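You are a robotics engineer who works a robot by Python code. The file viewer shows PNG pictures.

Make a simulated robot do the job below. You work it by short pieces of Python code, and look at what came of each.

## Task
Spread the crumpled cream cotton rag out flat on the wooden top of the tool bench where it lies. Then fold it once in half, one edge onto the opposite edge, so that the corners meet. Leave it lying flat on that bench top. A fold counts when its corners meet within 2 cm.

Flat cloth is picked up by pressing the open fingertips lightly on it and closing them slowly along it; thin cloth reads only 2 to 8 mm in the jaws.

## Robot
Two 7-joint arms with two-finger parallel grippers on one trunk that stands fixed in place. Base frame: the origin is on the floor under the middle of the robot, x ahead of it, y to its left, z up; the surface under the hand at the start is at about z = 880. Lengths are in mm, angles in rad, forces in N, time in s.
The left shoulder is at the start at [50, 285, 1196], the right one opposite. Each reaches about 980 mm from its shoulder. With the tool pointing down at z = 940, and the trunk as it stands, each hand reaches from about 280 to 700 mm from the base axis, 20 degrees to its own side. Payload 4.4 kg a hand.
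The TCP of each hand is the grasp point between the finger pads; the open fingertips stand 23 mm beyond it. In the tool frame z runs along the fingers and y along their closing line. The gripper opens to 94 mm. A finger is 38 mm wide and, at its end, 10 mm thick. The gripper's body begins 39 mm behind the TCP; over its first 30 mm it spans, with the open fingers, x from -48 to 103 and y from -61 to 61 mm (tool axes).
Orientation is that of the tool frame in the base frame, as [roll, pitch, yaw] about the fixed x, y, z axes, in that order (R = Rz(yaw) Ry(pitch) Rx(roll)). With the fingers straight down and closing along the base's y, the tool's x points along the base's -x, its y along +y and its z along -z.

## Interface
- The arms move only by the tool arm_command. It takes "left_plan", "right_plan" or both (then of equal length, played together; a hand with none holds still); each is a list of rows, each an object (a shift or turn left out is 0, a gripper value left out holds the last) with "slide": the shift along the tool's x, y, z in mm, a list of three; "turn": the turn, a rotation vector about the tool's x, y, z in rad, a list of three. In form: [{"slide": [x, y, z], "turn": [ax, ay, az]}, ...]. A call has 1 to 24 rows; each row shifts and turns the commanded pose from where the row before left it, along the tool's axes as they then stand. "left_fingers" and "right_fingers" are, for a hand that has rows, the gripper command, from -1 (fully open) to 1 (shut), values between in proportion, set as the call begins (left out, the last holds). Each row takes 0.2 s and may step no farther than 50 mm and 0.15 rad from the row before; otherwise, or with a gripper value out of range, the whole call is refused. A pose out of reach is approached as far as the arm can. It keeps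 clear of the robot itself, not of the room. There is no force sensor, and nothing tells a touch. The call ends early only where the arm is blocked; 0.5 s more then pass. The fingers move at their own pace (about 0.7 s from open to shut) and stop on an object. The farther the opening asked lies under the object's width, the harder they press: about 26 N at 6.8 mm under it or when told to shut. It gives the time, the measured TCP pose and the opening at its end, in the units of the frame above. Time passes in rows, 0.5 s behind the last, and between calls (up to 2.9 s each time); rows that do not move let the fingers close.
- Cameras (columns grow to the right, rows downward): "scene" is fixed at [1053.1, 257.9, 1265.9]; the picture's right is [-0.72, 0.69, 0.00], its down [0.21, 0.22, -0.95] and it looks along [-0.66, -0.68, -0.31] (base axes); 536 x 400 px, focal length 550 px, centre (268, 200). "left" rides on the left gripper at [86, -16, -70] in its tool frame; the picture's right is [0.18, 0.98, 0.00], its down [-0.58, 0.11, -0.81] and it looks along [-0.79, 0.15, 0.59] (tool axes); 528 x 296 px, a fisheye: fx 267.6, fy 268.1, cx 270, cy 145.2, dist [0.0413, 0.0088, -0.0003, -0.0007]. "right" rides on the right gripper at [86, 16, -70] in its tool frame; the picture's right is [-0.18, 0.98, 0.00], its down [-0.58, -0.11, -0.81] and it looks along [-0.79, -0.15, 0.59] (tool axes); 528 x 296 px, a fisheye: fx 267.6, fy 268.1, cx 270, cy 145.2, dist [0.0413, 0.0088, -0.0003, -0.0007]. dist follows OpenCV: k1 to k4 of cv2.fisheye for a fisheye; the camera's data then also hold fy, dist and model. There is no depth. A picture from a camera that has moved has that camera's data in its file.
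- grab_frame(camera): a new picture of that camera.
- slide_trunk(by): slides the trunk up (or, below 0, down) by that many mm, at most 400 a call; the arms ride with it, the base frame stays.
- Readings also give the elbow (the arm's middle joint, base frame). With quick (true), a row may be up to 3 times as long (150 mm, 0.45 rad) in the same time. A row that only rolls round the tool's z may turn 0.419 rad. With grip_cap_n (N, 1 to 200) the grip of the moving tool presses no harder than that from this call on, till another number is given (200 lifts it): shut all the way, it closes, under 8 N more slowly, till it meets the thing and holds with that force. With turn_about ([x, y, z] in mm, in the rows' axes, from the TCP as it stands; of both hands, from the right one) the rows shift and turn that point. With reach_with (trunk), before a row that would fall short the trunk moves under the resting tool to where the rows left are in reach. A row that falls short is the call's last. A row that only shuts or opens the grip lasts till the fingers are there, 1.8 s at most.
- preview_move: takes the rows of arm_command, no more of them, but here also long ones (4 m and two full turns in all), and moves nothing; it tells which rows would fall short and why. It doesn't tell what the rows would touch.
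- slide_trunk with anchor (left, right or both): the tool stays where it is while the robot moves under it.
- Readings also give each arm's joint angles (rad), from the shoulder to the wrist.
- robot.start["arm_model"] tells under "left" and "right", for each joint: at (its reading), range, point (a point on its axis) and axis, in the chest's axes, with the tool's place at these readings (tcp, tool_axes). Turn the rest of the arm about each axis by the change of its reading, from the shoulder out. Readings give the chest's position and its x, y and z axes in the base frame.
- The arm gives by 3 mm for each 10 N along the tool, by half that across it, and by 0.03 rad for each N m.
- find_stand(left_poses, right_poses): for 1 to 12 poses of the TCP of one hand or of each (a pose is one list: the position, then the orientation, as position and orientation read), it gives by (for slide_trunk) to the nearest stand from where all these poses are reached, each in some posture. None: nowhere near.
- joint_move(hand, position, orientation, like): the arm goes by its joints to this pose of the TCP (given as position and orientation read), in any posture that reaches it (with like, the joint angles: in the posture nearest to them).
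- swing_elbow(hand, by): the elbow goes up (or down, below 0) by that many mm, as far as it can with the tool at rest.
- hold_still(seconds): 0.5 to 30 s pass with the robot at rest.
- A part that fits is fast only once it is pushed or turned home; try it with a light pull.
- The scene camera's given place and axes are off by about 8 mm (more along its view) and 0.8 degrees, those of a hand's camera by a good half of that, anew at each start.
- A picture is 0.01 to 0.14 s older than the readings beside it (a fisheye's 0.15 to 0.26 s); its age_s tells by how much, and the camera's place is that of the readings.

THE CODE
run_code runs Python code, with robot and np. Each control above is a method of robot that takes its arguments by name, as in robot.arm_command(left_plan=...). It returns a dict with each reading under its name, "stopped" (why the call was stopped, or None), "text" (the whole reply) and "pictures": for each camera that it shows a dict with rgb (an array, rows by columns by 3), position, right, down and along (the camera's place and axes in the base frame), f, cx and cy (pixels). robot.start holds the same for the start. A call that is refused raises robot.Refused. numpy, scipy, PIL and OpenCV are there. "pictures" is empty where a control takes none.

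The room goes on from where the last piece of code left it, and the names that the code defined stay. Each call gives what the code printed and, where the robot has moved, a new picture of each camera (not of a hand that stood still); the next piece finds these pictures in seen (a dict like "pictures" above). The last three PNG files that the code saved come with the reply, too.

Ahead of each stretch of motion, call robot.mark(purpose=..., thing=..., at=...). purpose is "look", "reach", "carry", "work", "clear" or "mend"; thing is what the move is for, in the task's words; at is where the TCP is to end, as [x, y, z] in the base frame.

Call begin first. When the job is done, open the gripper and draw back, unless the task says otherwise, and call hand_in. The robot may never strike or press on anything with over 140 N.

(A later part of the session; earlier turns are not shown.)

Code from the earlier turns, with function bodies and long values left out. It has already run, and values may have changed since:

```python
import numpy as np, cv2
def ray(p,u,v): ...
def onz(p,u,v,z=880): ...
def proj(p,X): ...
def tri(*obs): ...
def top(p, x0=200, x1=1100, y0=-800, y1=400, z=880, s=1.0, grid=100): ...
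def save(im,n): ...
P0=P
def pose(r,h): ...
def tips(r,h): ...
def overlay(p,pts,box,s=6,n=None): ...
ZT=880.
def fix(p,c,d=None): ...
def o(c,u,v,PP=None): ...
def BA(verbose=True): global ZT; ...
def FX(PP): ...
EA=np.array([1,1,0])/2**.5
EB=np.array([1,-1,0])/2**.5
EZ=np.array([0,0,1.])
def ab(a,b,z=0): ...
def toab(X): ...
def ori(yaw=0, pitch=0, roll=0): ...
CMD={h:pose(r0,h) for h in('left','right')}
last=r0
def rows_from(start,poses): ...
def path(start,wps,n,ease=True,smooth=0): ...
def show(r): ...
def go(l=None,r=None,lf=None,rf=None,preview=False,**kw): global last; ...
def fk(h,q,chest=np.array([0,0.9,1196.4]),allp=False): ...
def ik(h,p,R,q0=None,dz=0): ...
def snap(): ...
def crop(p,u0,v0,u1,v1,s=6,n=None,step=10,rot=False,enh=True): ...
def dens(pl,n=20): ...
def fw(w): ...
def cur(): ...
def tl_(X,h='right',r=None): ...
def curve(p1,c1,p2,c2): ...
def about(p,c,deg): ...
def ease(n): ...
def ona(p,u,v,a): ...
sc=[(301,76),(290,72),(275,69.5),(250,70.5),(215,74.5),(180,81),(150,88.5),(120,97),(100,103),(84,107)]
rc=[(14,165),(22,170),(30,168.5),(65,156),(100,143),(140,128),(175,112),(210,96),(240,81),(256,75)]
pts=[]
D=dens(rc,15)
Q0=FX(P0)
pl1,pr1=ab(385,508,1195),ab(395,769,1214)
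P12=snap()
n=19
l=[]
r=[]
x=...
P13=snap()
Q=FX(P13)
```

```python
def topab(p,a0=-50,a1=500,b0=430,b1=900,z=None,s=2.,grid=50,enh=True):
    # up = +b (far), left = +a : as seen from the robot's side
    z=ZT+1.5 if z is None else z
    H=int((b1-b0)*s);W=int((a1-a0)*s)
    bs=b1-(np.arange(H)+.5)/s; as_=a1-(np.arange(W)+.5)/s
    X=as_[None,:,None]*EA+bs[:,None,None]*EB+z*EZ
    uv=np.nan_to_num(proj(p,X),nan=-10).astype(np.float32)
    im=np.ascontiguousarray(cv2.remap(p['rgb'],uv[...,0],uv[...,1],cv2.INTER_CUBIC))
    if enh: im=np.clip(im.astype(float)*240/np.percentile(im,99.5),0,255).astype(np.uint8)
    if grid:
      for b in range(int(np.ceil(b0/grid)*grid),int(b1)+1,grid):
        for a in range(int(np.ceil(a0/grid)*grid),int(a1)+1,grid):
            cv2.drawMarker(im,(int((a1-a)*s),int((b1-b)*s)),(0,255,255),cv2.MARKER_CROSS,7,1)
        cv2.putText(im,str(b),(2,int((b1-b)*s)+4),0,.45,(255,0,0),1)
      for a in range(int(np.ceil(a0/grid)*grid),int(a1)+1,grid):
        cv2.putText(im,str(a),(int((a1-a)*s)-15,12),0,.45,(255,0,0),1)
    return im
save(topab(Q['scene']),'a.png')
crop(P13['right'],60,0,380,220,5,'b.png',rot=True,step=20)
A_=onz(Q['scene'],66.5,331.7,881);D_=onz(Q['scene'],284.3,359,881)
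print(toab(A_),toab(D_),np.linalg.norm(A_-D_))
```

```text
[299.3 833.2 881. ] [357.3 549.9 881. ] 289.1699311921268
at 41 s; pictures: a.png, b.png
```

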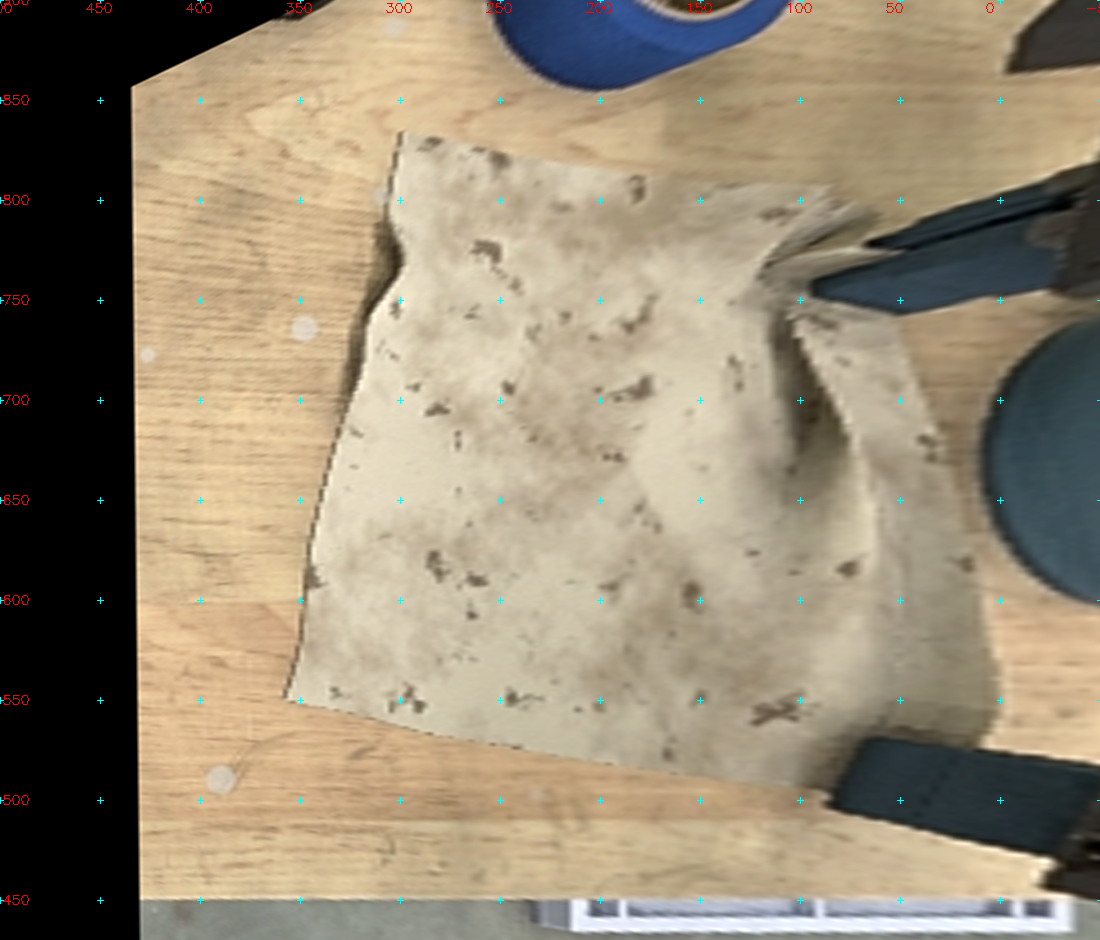

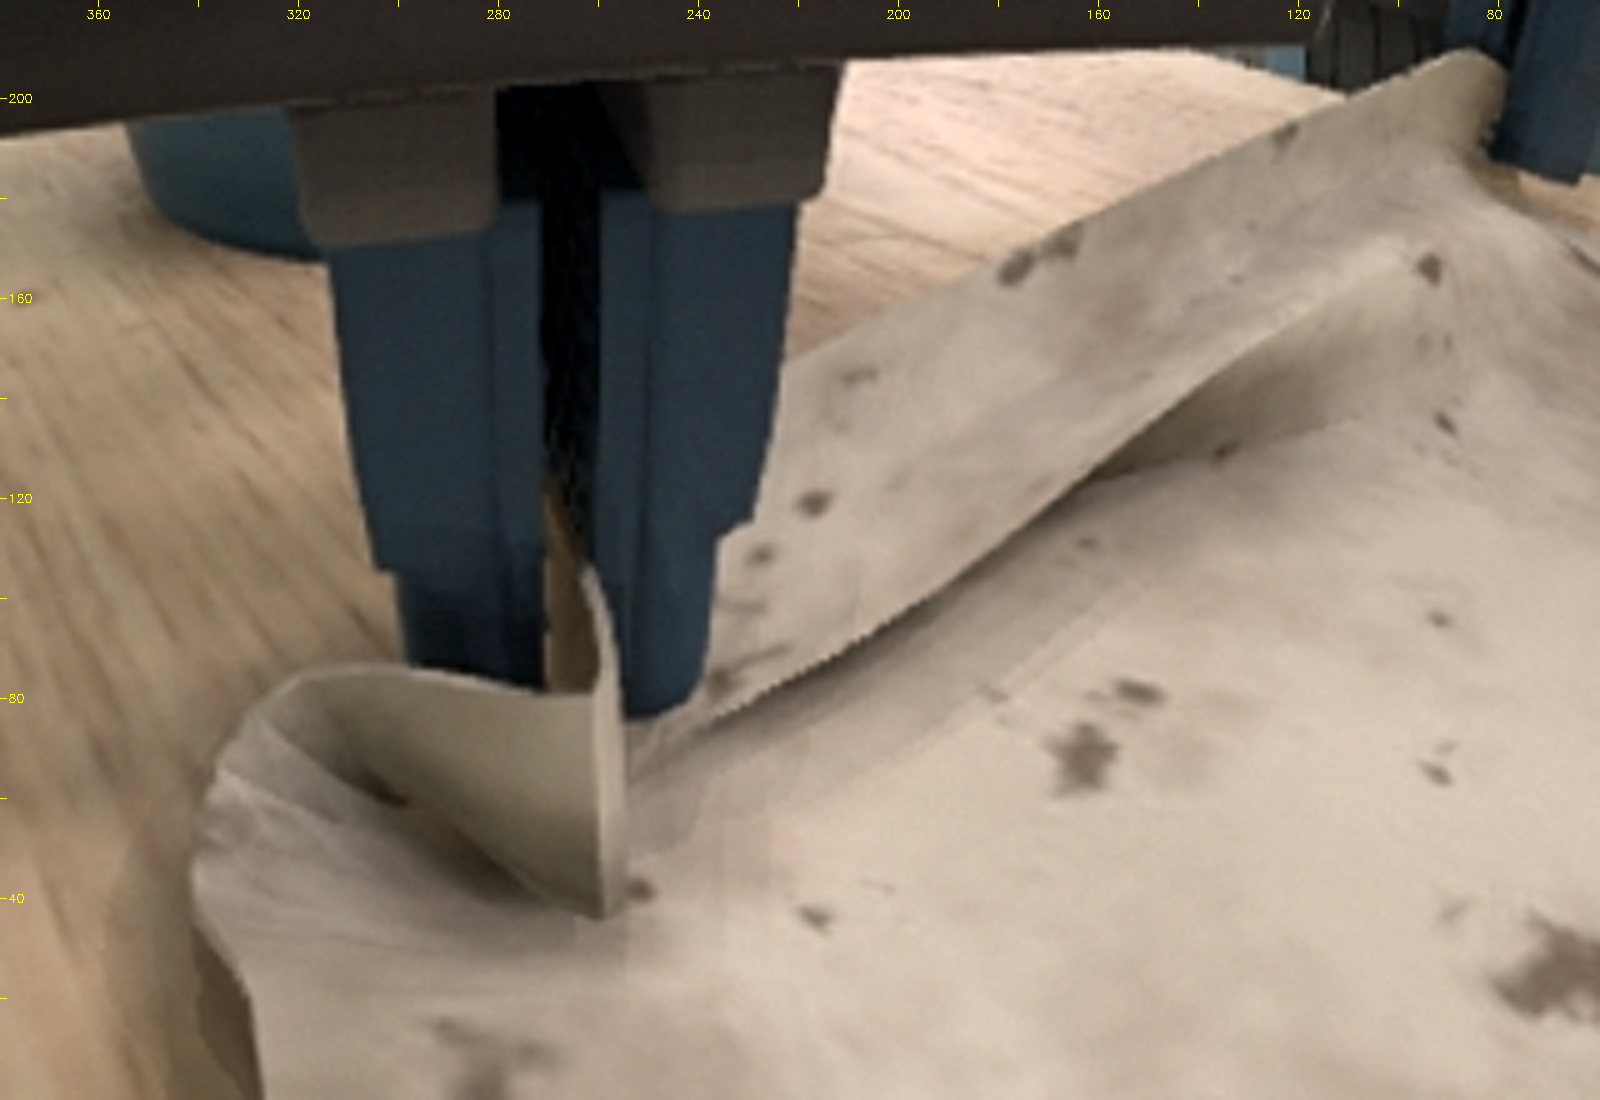

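```python
pr1=ab(38,772,918);Rr1=ori(212,20)
robot.mark(purpose='work',thing='cotton rag',at=[float(v) for v in pr1])
l=[CMD['left']]*3+path(CMD['left'],[(ab(92,505,965),ori(-45,15)),(ab(130,505,1000),ori(-45,10))],7)
r=[CMD['right']]*3+path(CMD['right'],[(ab(70,762,926),ori(208,16)),(pr1,Rr1)],7)
x=go(l,r,preview=True)
if 'every row' in x['text']: x=go(l,r,lf=fw(64))
P14=snap();Q=FX(P14)
crop(P14['scene'],20,200,360,400,4,'a.png',step=20)
save(topab(Q['scene']),'b.png')
```

```text
every row is in reach
t 44.0 stopped None
left [ 450.7 -265.  1001.2] ab [ 131.3  506.1 1001.2] err [1.7 0.2 1.2] 0.002 w 63.9 q [1.548, -0.269, -1.635, 1.401, -1.717, 1.4, -2.243] elb [450.2, 155.1, 1179.6]
right [ 574.1 -519.1  919.1] ab [ 38.9 773.  919.1] err [ 1.3 -0.1  1.1] 0.005 w 2.3 q [1.751, 1.025, -2.133, 1.536, -1.492, 1.511, -0.087] elb [282.3, -636.2, 1225.8]
chest [0.8, -0.1, 1195.1]
at 44 s; pictures: scene, right, left, a.png, b.png
```

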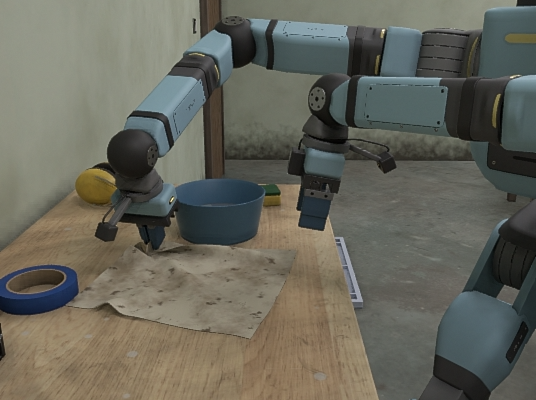

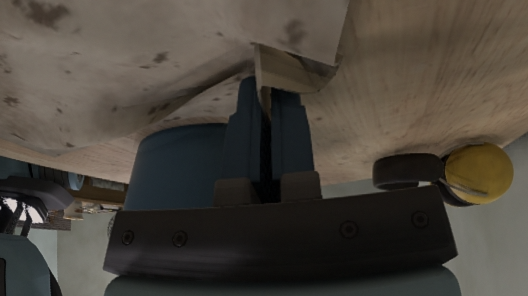

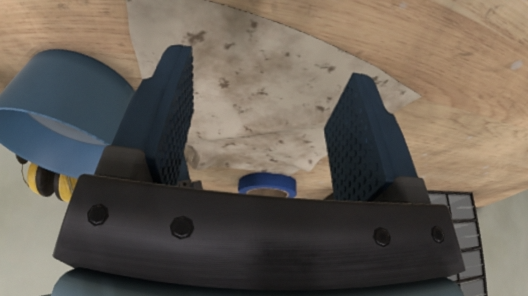

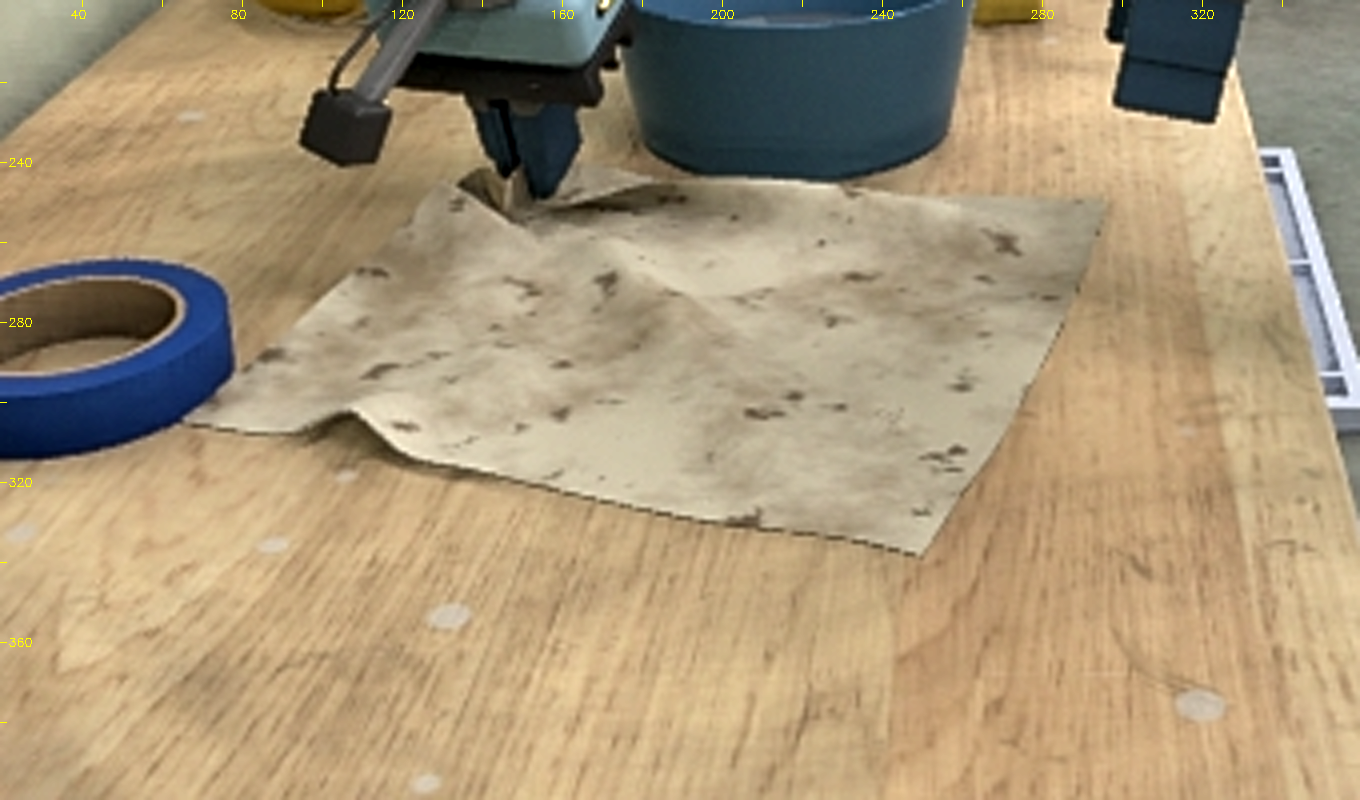

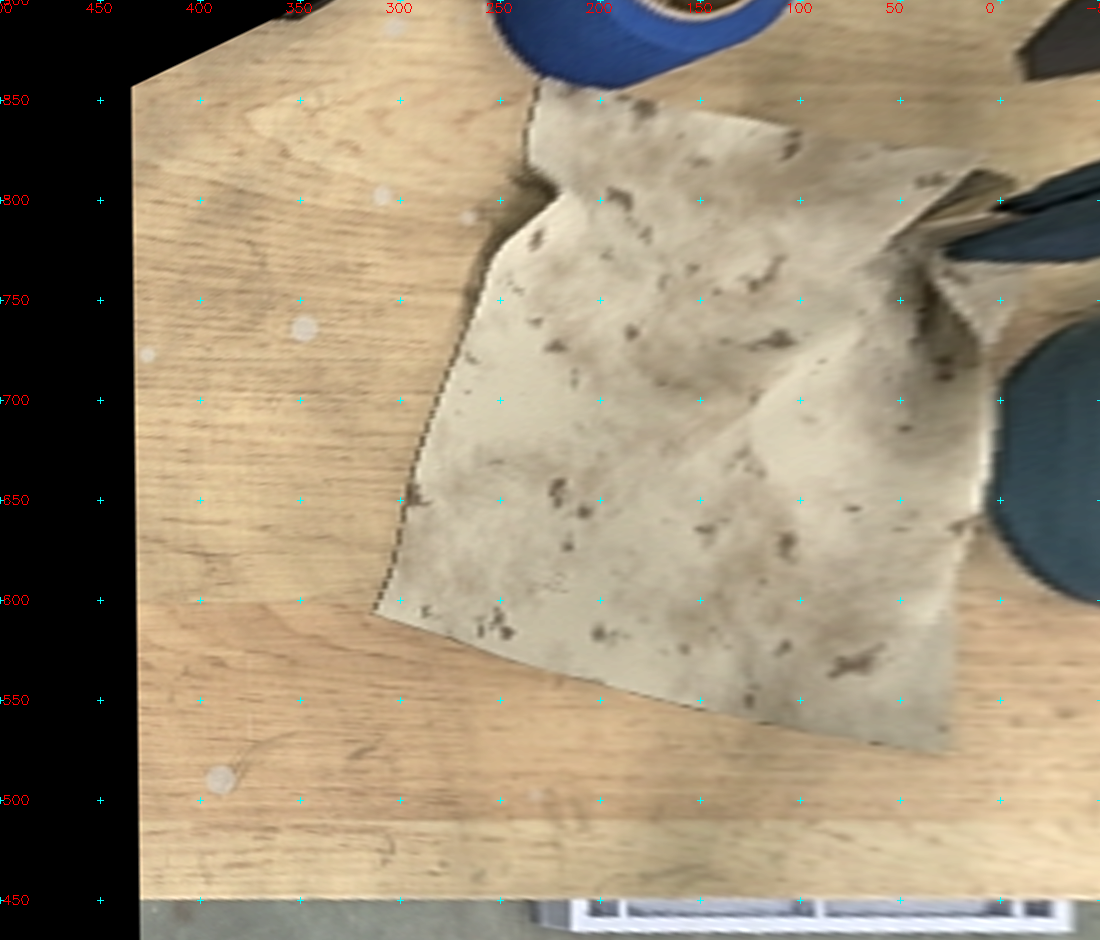

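```python
def refine_corner(p,u,v,box=9,s=12,n=None):
    return crop(p,int(u-box),int(v-box),int(u+box),int(v+box),s,n,step=5)
D1=onz(Q['scene'],249.3,338,881);D2=onz(Q['left'],421.5,96.5,881);C1=onz(Q['scene'],296,249.7,881)
print(toab(D1),toab(D2),toab(C1),np.linalg.norm(D1-C1))
save(topab(Q['left']),'a.png')
crop(P14['right'],60,0,380,220,5,'b.png',rot=True,step=20)
for pit in(0,4,8):
    print(pit,ik('left',ab(300,607,900),ori(-59,pit),last['left_joint angles']))
go(l=[(ab(300,607,900),ori(-59,0))],preview=True);go(l=[(ab(300,607,900),ori(-59,4))],preview=True)
```

```text
[311.9 593.9 881. ] [311.4 592.9 881. ] [ 27.1 523.5 881. ] 293.3609786509957
0 (array([ 1.4494848 , -0.31195491, -1.78049662,  0.82464737, -1.57073288,
        1.34491619, -2.97197   ]), np.float64(24.382123223804626))
4 (array([ 1.45447626, -0.29058085, -1.78790282,  0.85634145, -1.57070158,
        1.27560471, -2.97197   ]), np.float64(17.927216409144783))
8 (array([ 1.45916463, -0.26877377, -1.7963873 ,  0.88809009, -1.57073215,
        1.20430208, -2.97197   ]), np.float64(11.698688898919649))
left hand would fall short: row 1 (row 1: joint 7 at its end (1 is at the shoulder); short by 21.0 mm and 0.035 rad; another posture of the arm reaches the last pose; with reach_with the robot looks for a place from which the rows are in reach)
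left hand would fall short: row 1 (row 1: joint 7 at its end (1 is at the shoulder); short by 14.0 mm and 0.017 rad; another posture of the arm reaches the last pose; with reach_with the robot looks for a place from which the rows are in reach)
at 44 s; pictures: scene, a.png, b.png
```

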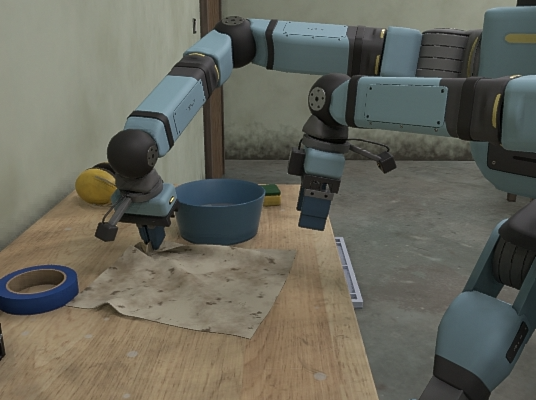

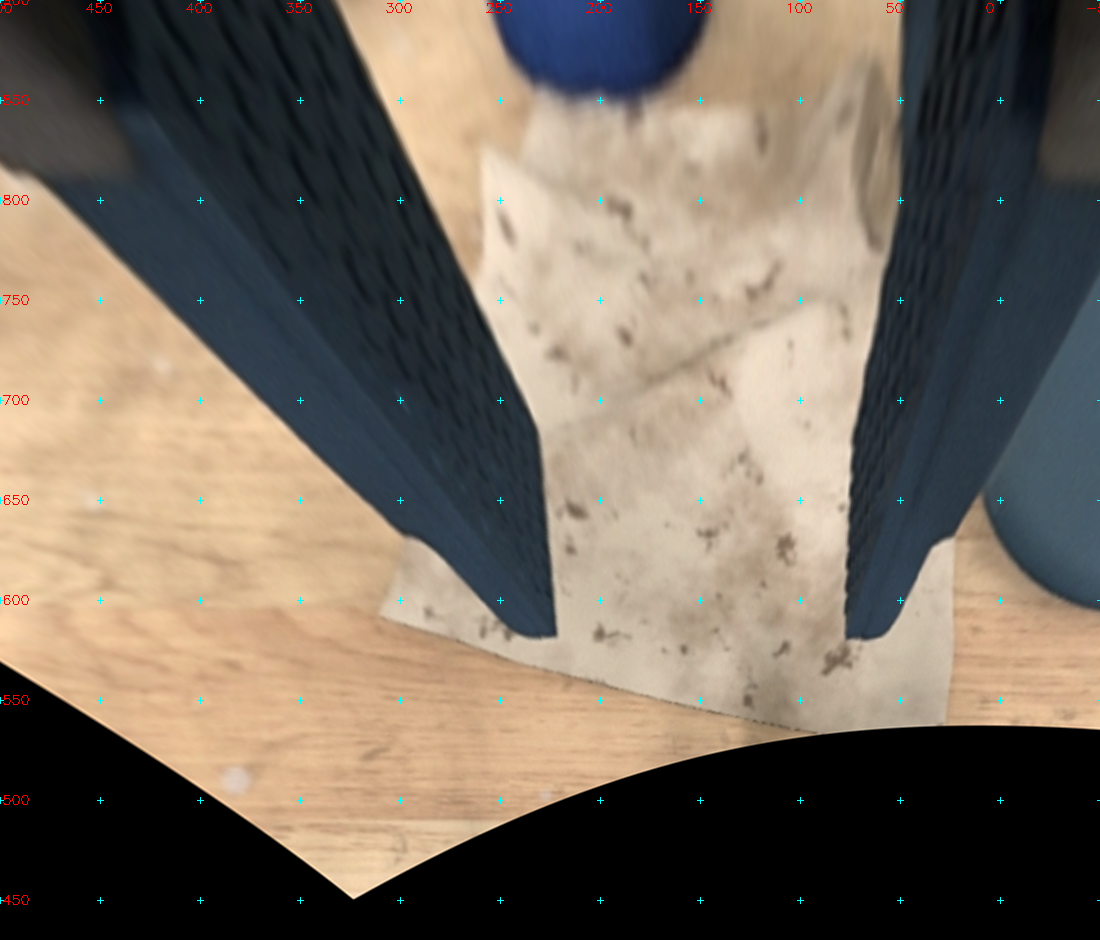

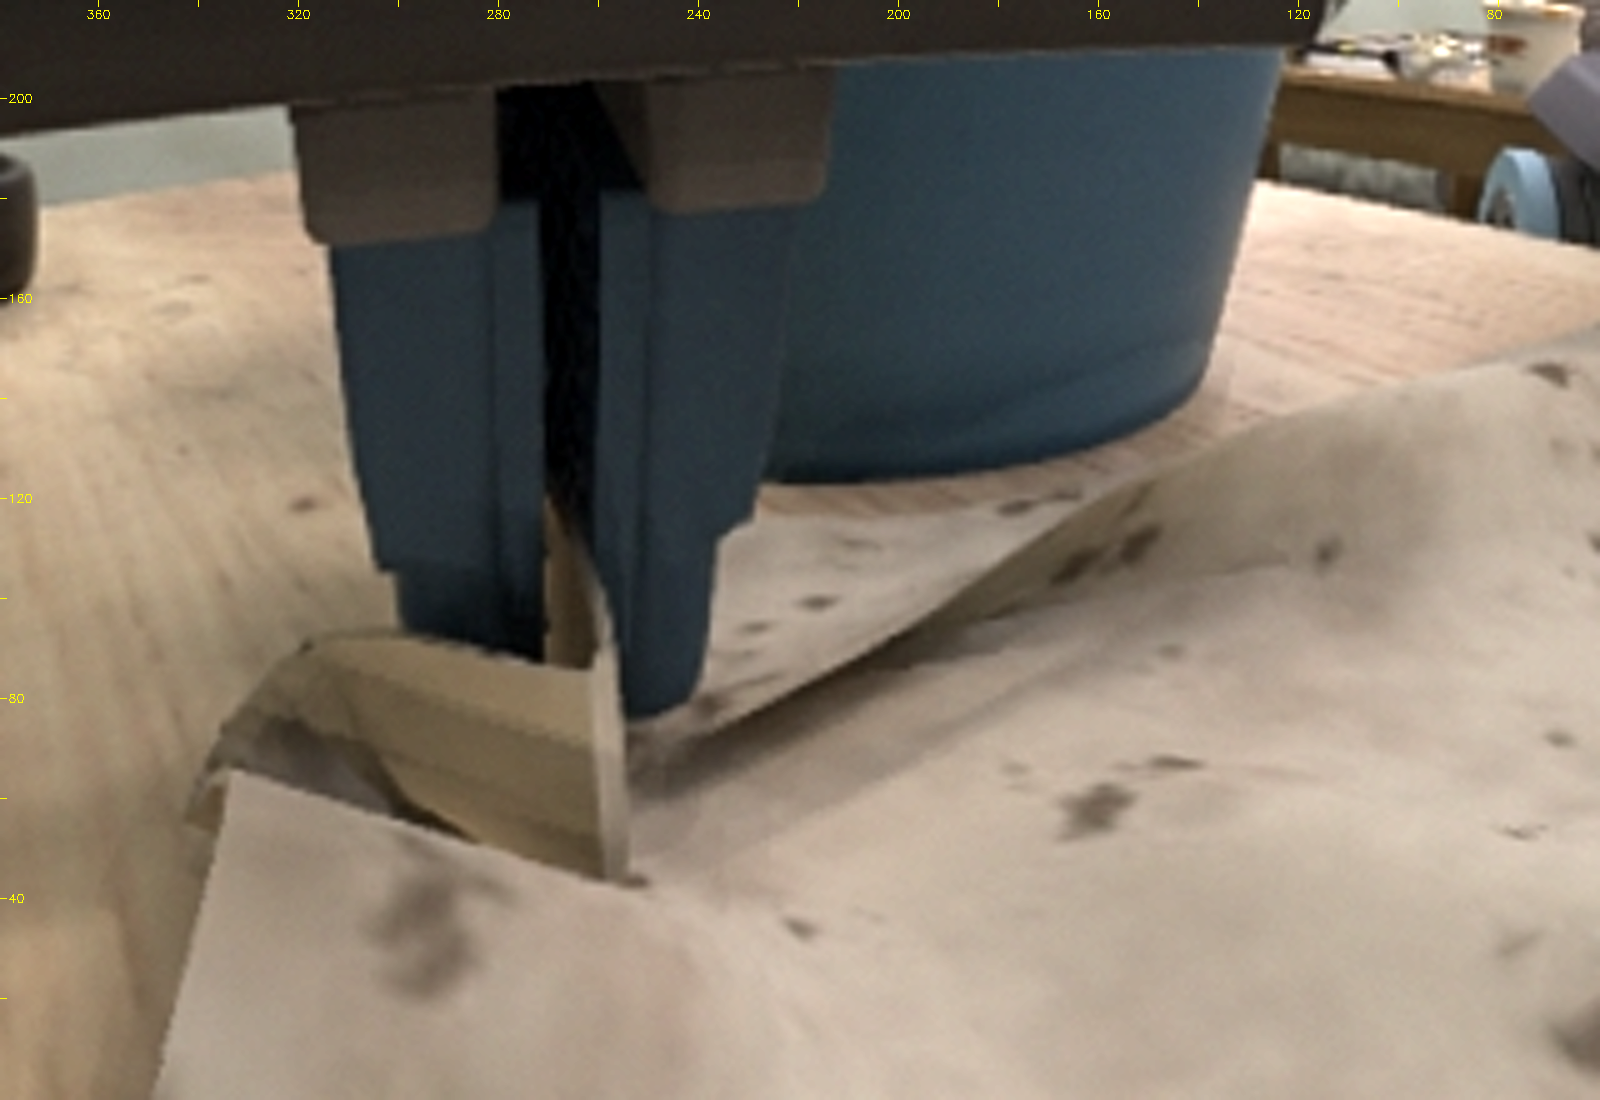

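```python
Dc=(D1+D2)/2;e1=(D1-C1)/np.linalg.norm(D1-C1);e2=np.array([e1[1],-e1[0],0]);ed=(e2-e1)/2**.5
print(toab(e2*100),toab(ed*100))
yawD=np.degrees(np.arctan2(-ed[1],-ed[0]))-90;print(yawD)
pgD=Dc+13*ed;pgD[2]=900.
RD_=ori(yawD,0)
up=np.array([0,0,1.])
l=path(CMD['left'],[(pgD+ab(-40,-22,55),ori(yawD-5,2)),(pgD+up*22,RD_)],8)+path((pgD+up*22,RD_),[(pgD,RD_)],3,ease=False)
robot.mark(purpose='reach',thing='corner of the cotton rag',at=[float(v) for v in pgD])
x=go(l,preview=True)
if 'every row' in x['text']: x=go(l,lf=fw(42))
P15=snap();Q=FX(P15)
crop(P15['left'],130,0,420,200,5,'b.png',rot=True,step=20)
crop(P15['scene'],200,270,320,370,9,'a.png')
```

```text
[-24.   97.1   0. ] [-85.6  51.7   0. ]
-13.875539116135982
every row is in reach
t 46.4 stopped None
left [ 637.1 -215.   904.8] ab [298.5 602.5 904.8] err [ 0.3 -3.2  4.8] 0.007 w 42.0 q [1.403, -0.339, -1.681, 0.728, -1.634, 1.41, -2.306] elb [435.6, 125.7, 1126.4]
right [ 574.  -518.6  919.5] ab [ 39.2 772.6 919.5] err [1.2 0.4 1.5] 0.007 w 2.3 q [1.749, 1.025, -2.133, 1.536, -1.492, 1.51, -0.086] elb [282.3, -636.2, 1225.8]
chest [-0.4, 1.4, 1195.2]
at 47 s; pictures: scene, left, b.png, a.png
```

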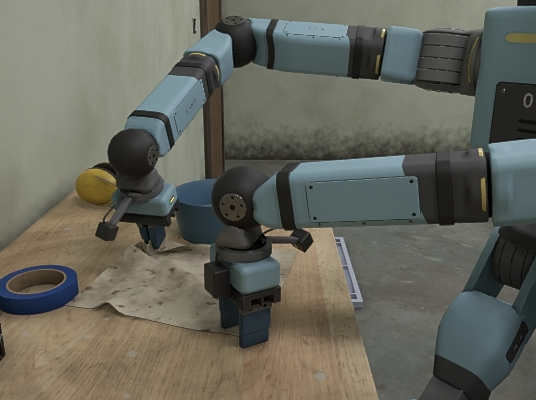

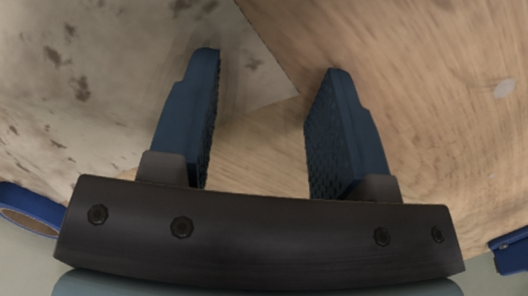

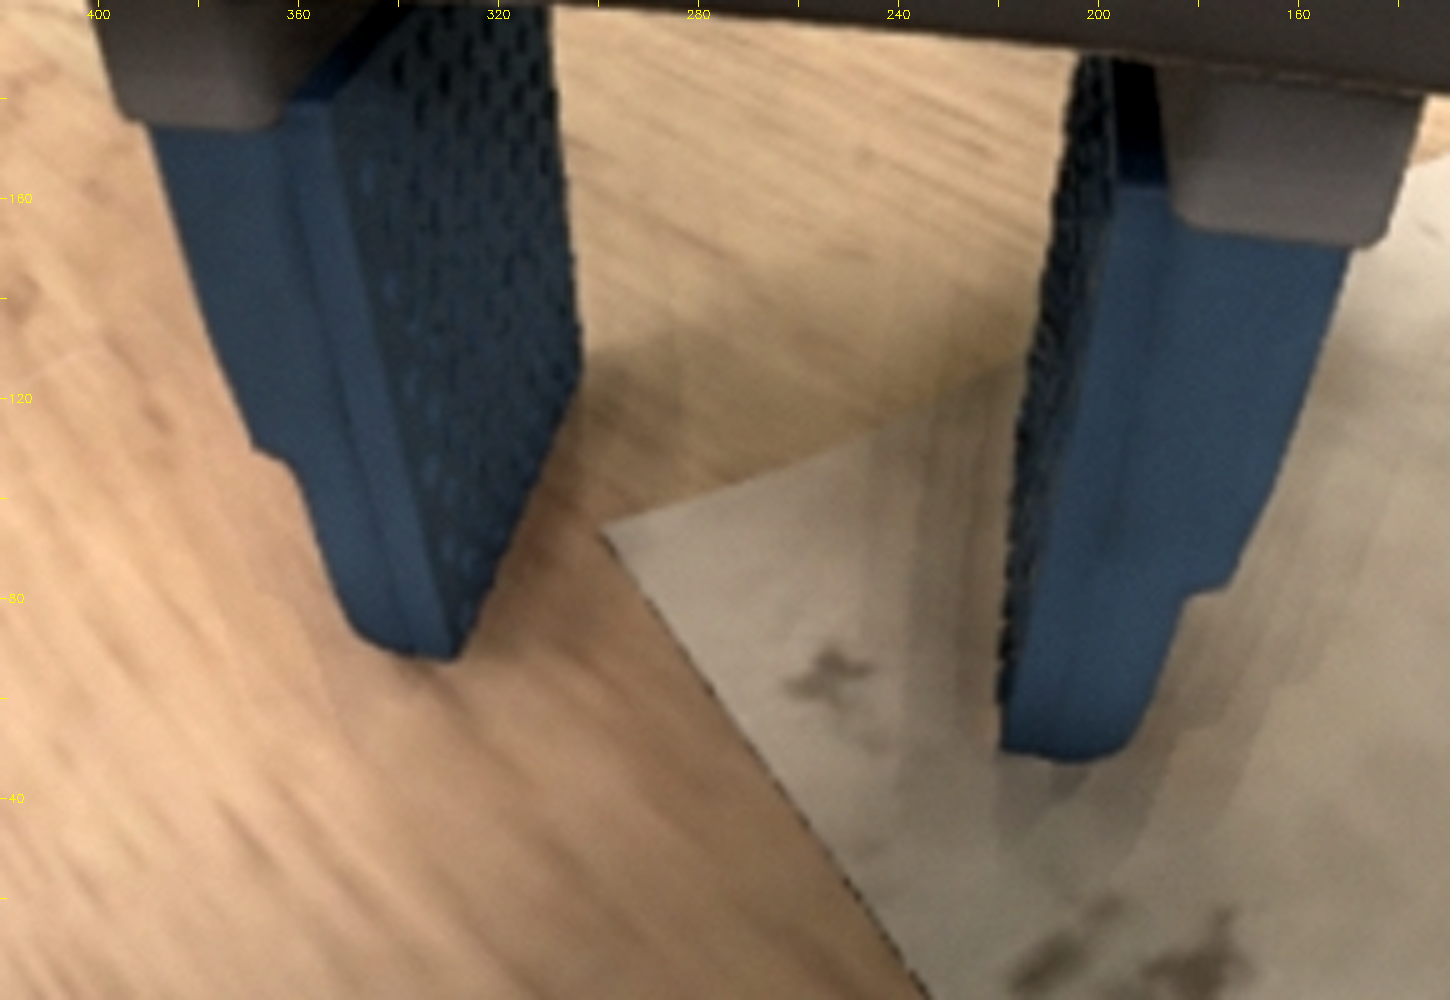

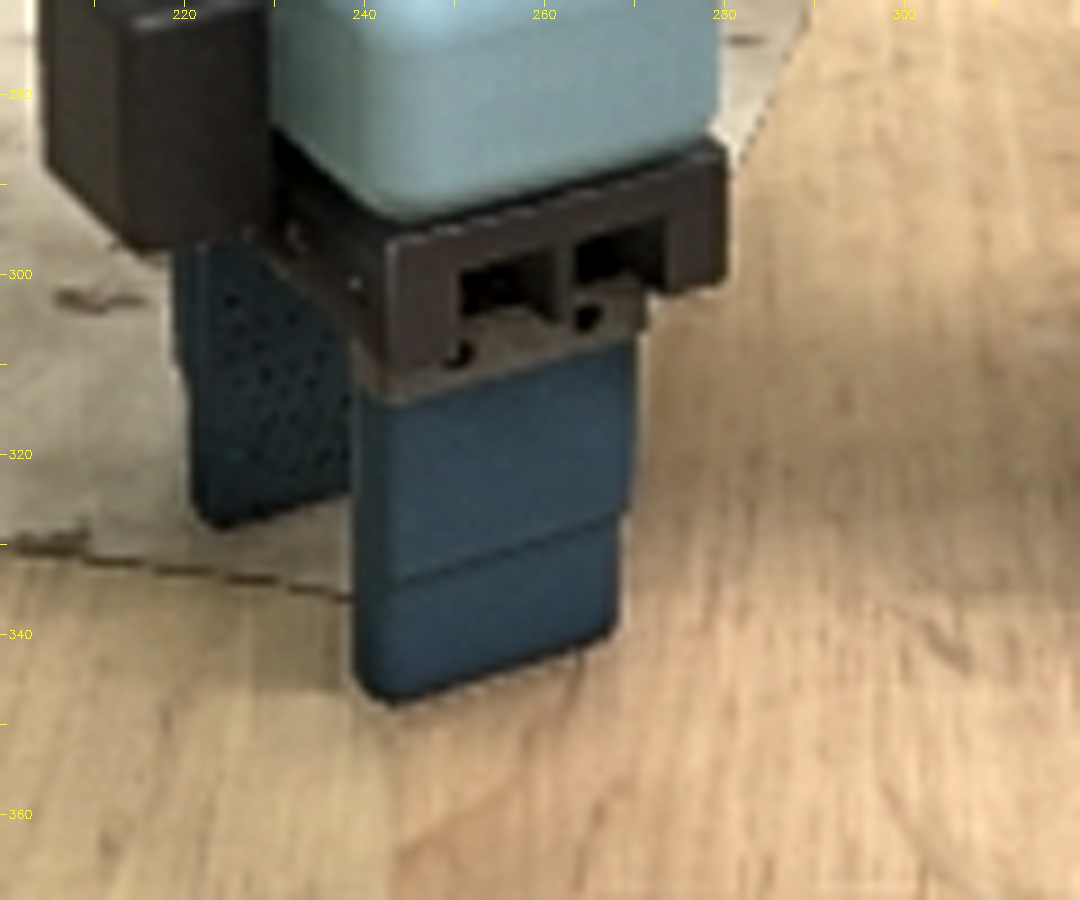

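```python
robot.mark(purpose='reach',thing='corner of the cotton rag',at=[float(v) for v in pgD])
pg=pgD+up*1.5
x=go([(pg,RD_)]*5,lf=1,grip_cap_n=30)
P16=snap();Q=FX(P16)
crop(P16['left'],130,0,420,200,5,'b.png',rot=True,step=20)
crop(P16['scene'],200,270,320,370,9,'a.png')
```

```text
t 47.7 stopped None
left [ 635.8 -213.6  905.2] ab [298.5 600.6 905.2] err [-1.  -1.8  3.7] 0.005 w 0.0 q [1.405, -0.339, -1.682, 0.731, -1.634, 1.414, -2.302] elb [436.6, 127.7, 1130.6]
right [ 573.7 -518.3  919.4] ab [ 39.2 772.2 919.4] err [0.9 0.7 1.4] 0.008 w 2.3 q [1.751, 1.025, -2.133, 1.536, -1.492, 1.511, -0.086] elb [282.3, -636.2, 1225.8]
chest [-0.5, -0.0, 1193.9]
at 48 s; pictures: scene, left, b.png, a.png
```

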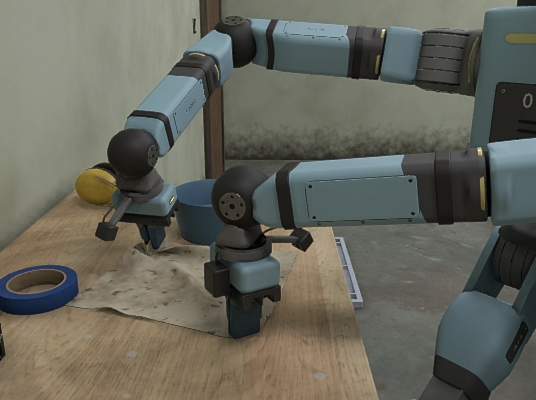

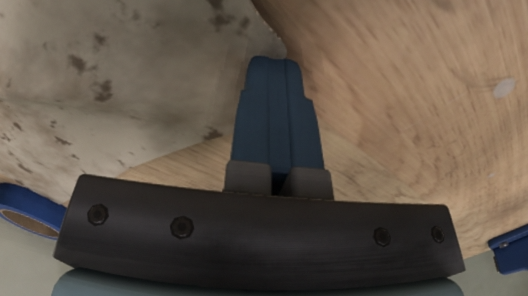

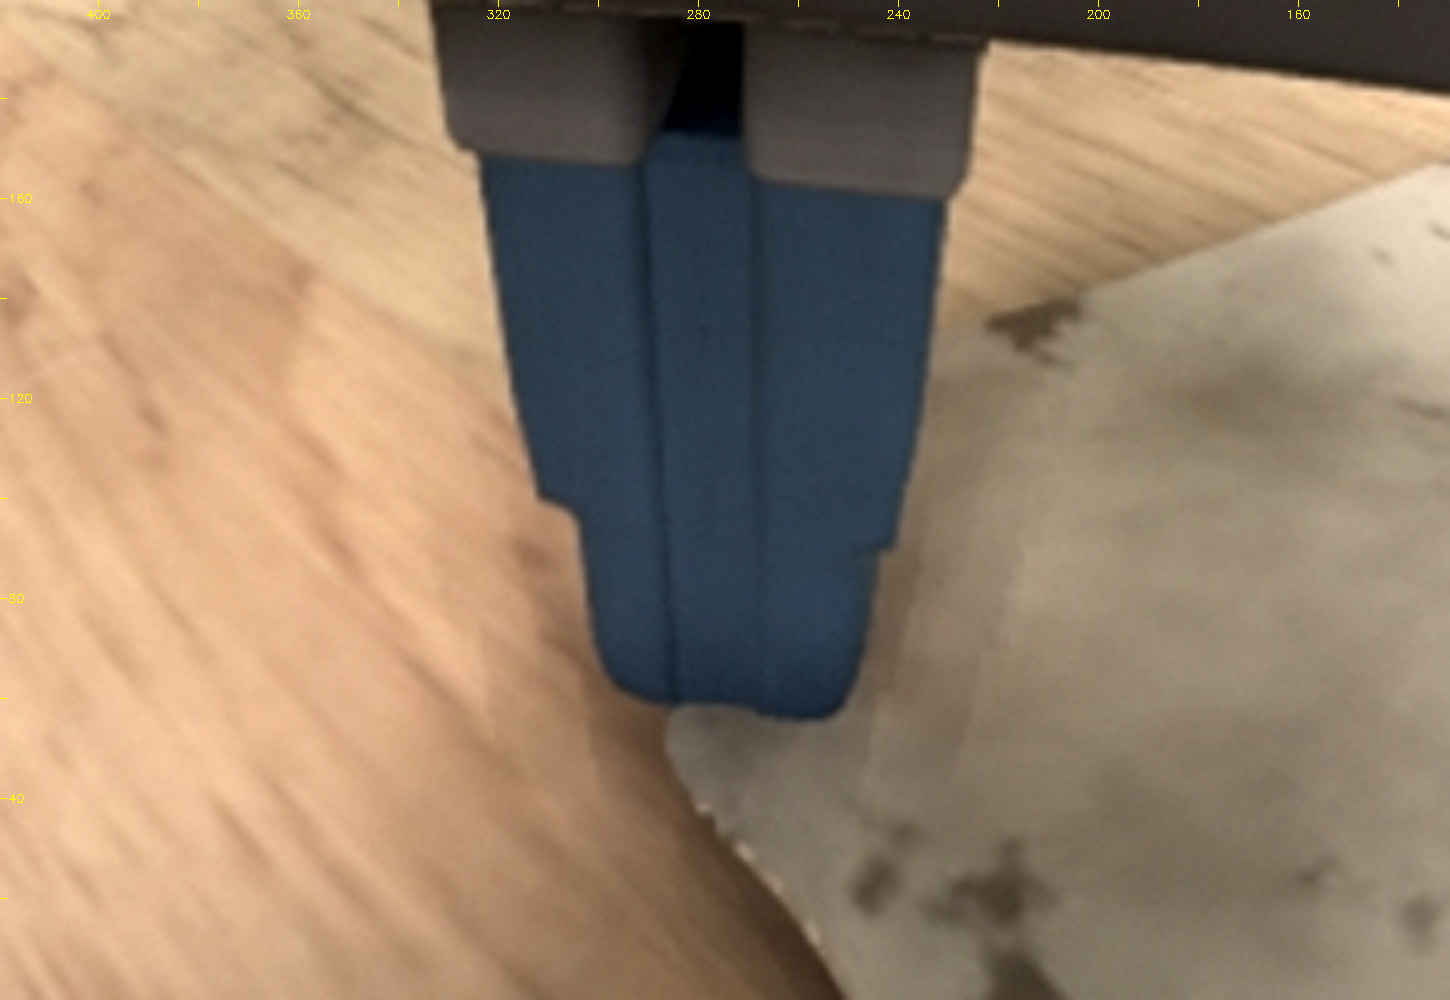

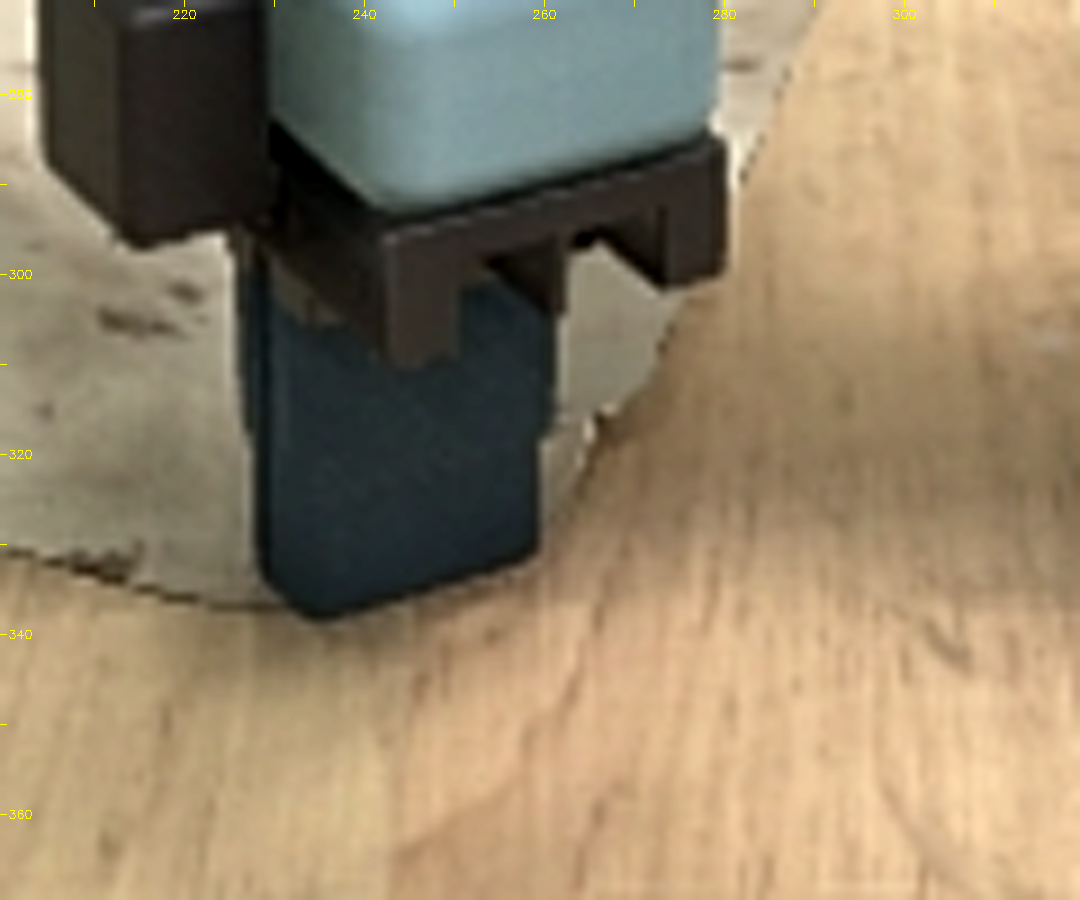

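```python
pg=pgD+up*20
robot.mark(purpose='mend',thing='corner of the cotton rag',at=[float(v) for v in pg])
x=go(path(CMD['left'],[(pg,RD_)],3))
P17=snap();Q=FX(P17)
crop(P17['left'],130,0,420,200,5,'b.png',rot=True,step=20)
crop(P17['scene'],200,270,320,370,9,'a.png')
```

```text
t 48.9 stopped None
left [ 637.  -211.2  920.7] ab [301.1 599.8 920.7] err [0.2 0.6 0.7] 0.003 w 0.0 q [1.428, -0.33, -1.672, 0.752, -1.625, 1.435, -2.292] elb [435.7, 130.2, 1136.8]
right [ 574.  -518.4  919.3] ab [ 39.3 772.4 919.3] err [1.2 0.6 1.3] 0.006 w 2.3 q [1.751, 1.025, -2.133, 1.536, -1.492, 1.511, -0.086] elb [282.3, -636.2, 1225.8]
chest [0.0, -0.0, 1193.9]
at 49 s; pictures: scene, left, b.png, a.png
```

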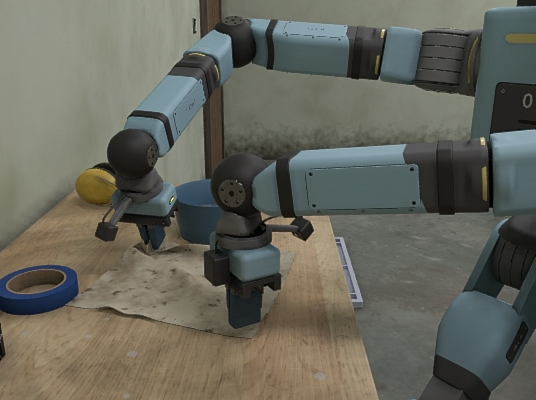

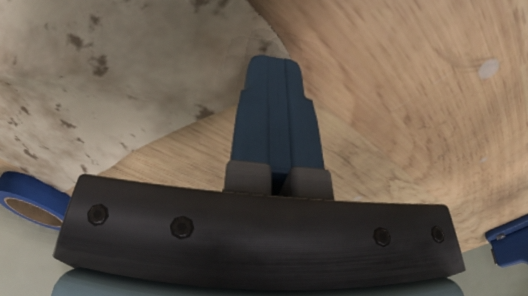

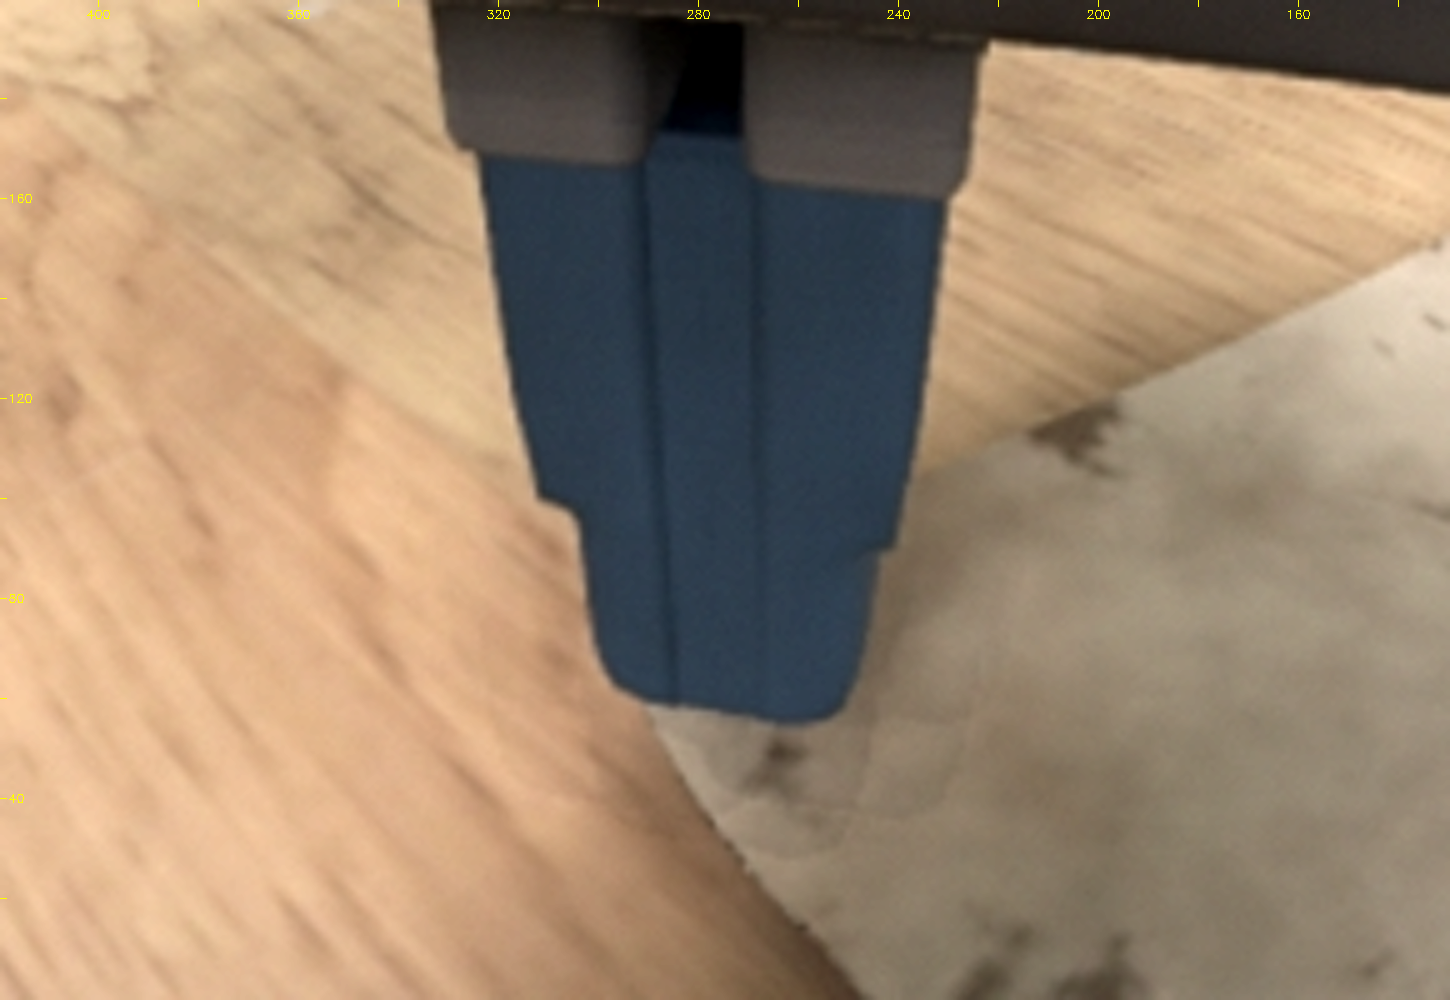

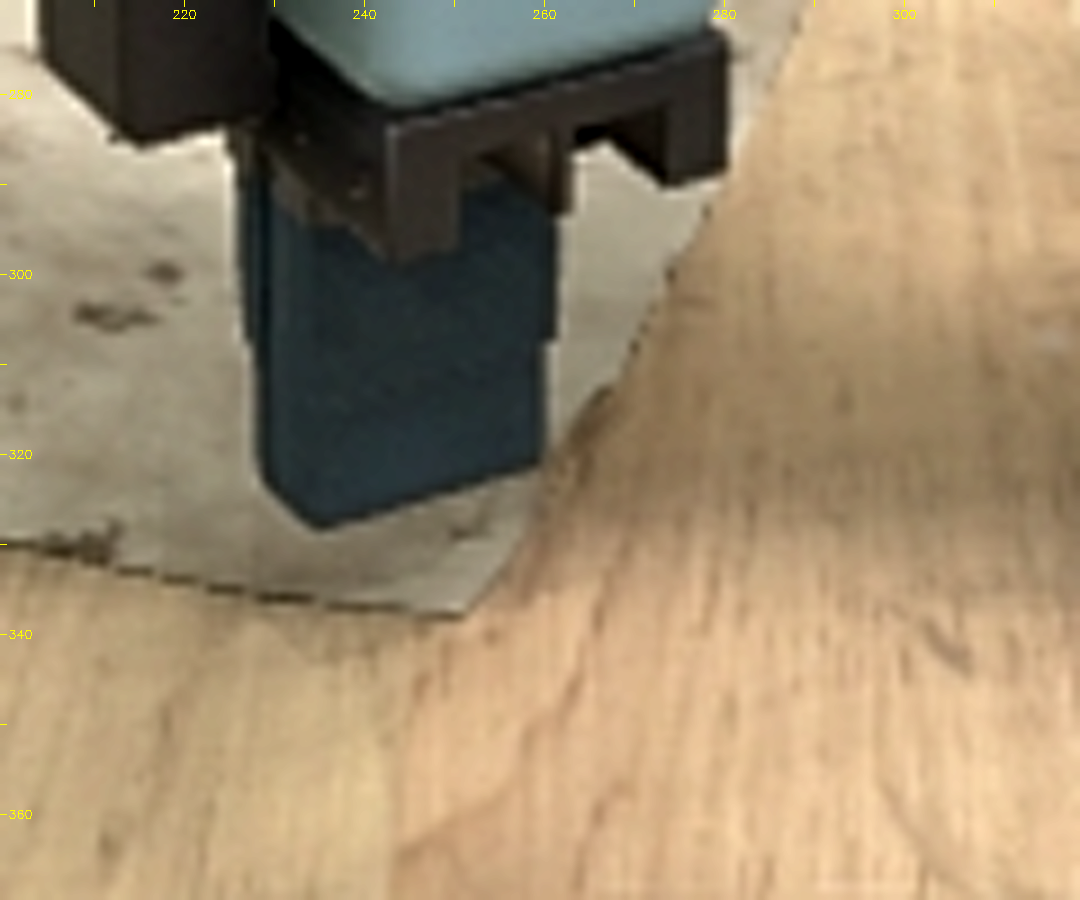

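```python
save(np.vstack([crop(Pp['right'],150,0,380,130,5,rot=True,step=20) for Pp in(P15,P16,P17)]),'a.png')
save(np.vstack([crop(Pp['scene'],60,225,230,320,7) for Pp in(P15,P16,P17)]),'b.png')
```

```text
at 49 s; pictures: a.png, b.png
```

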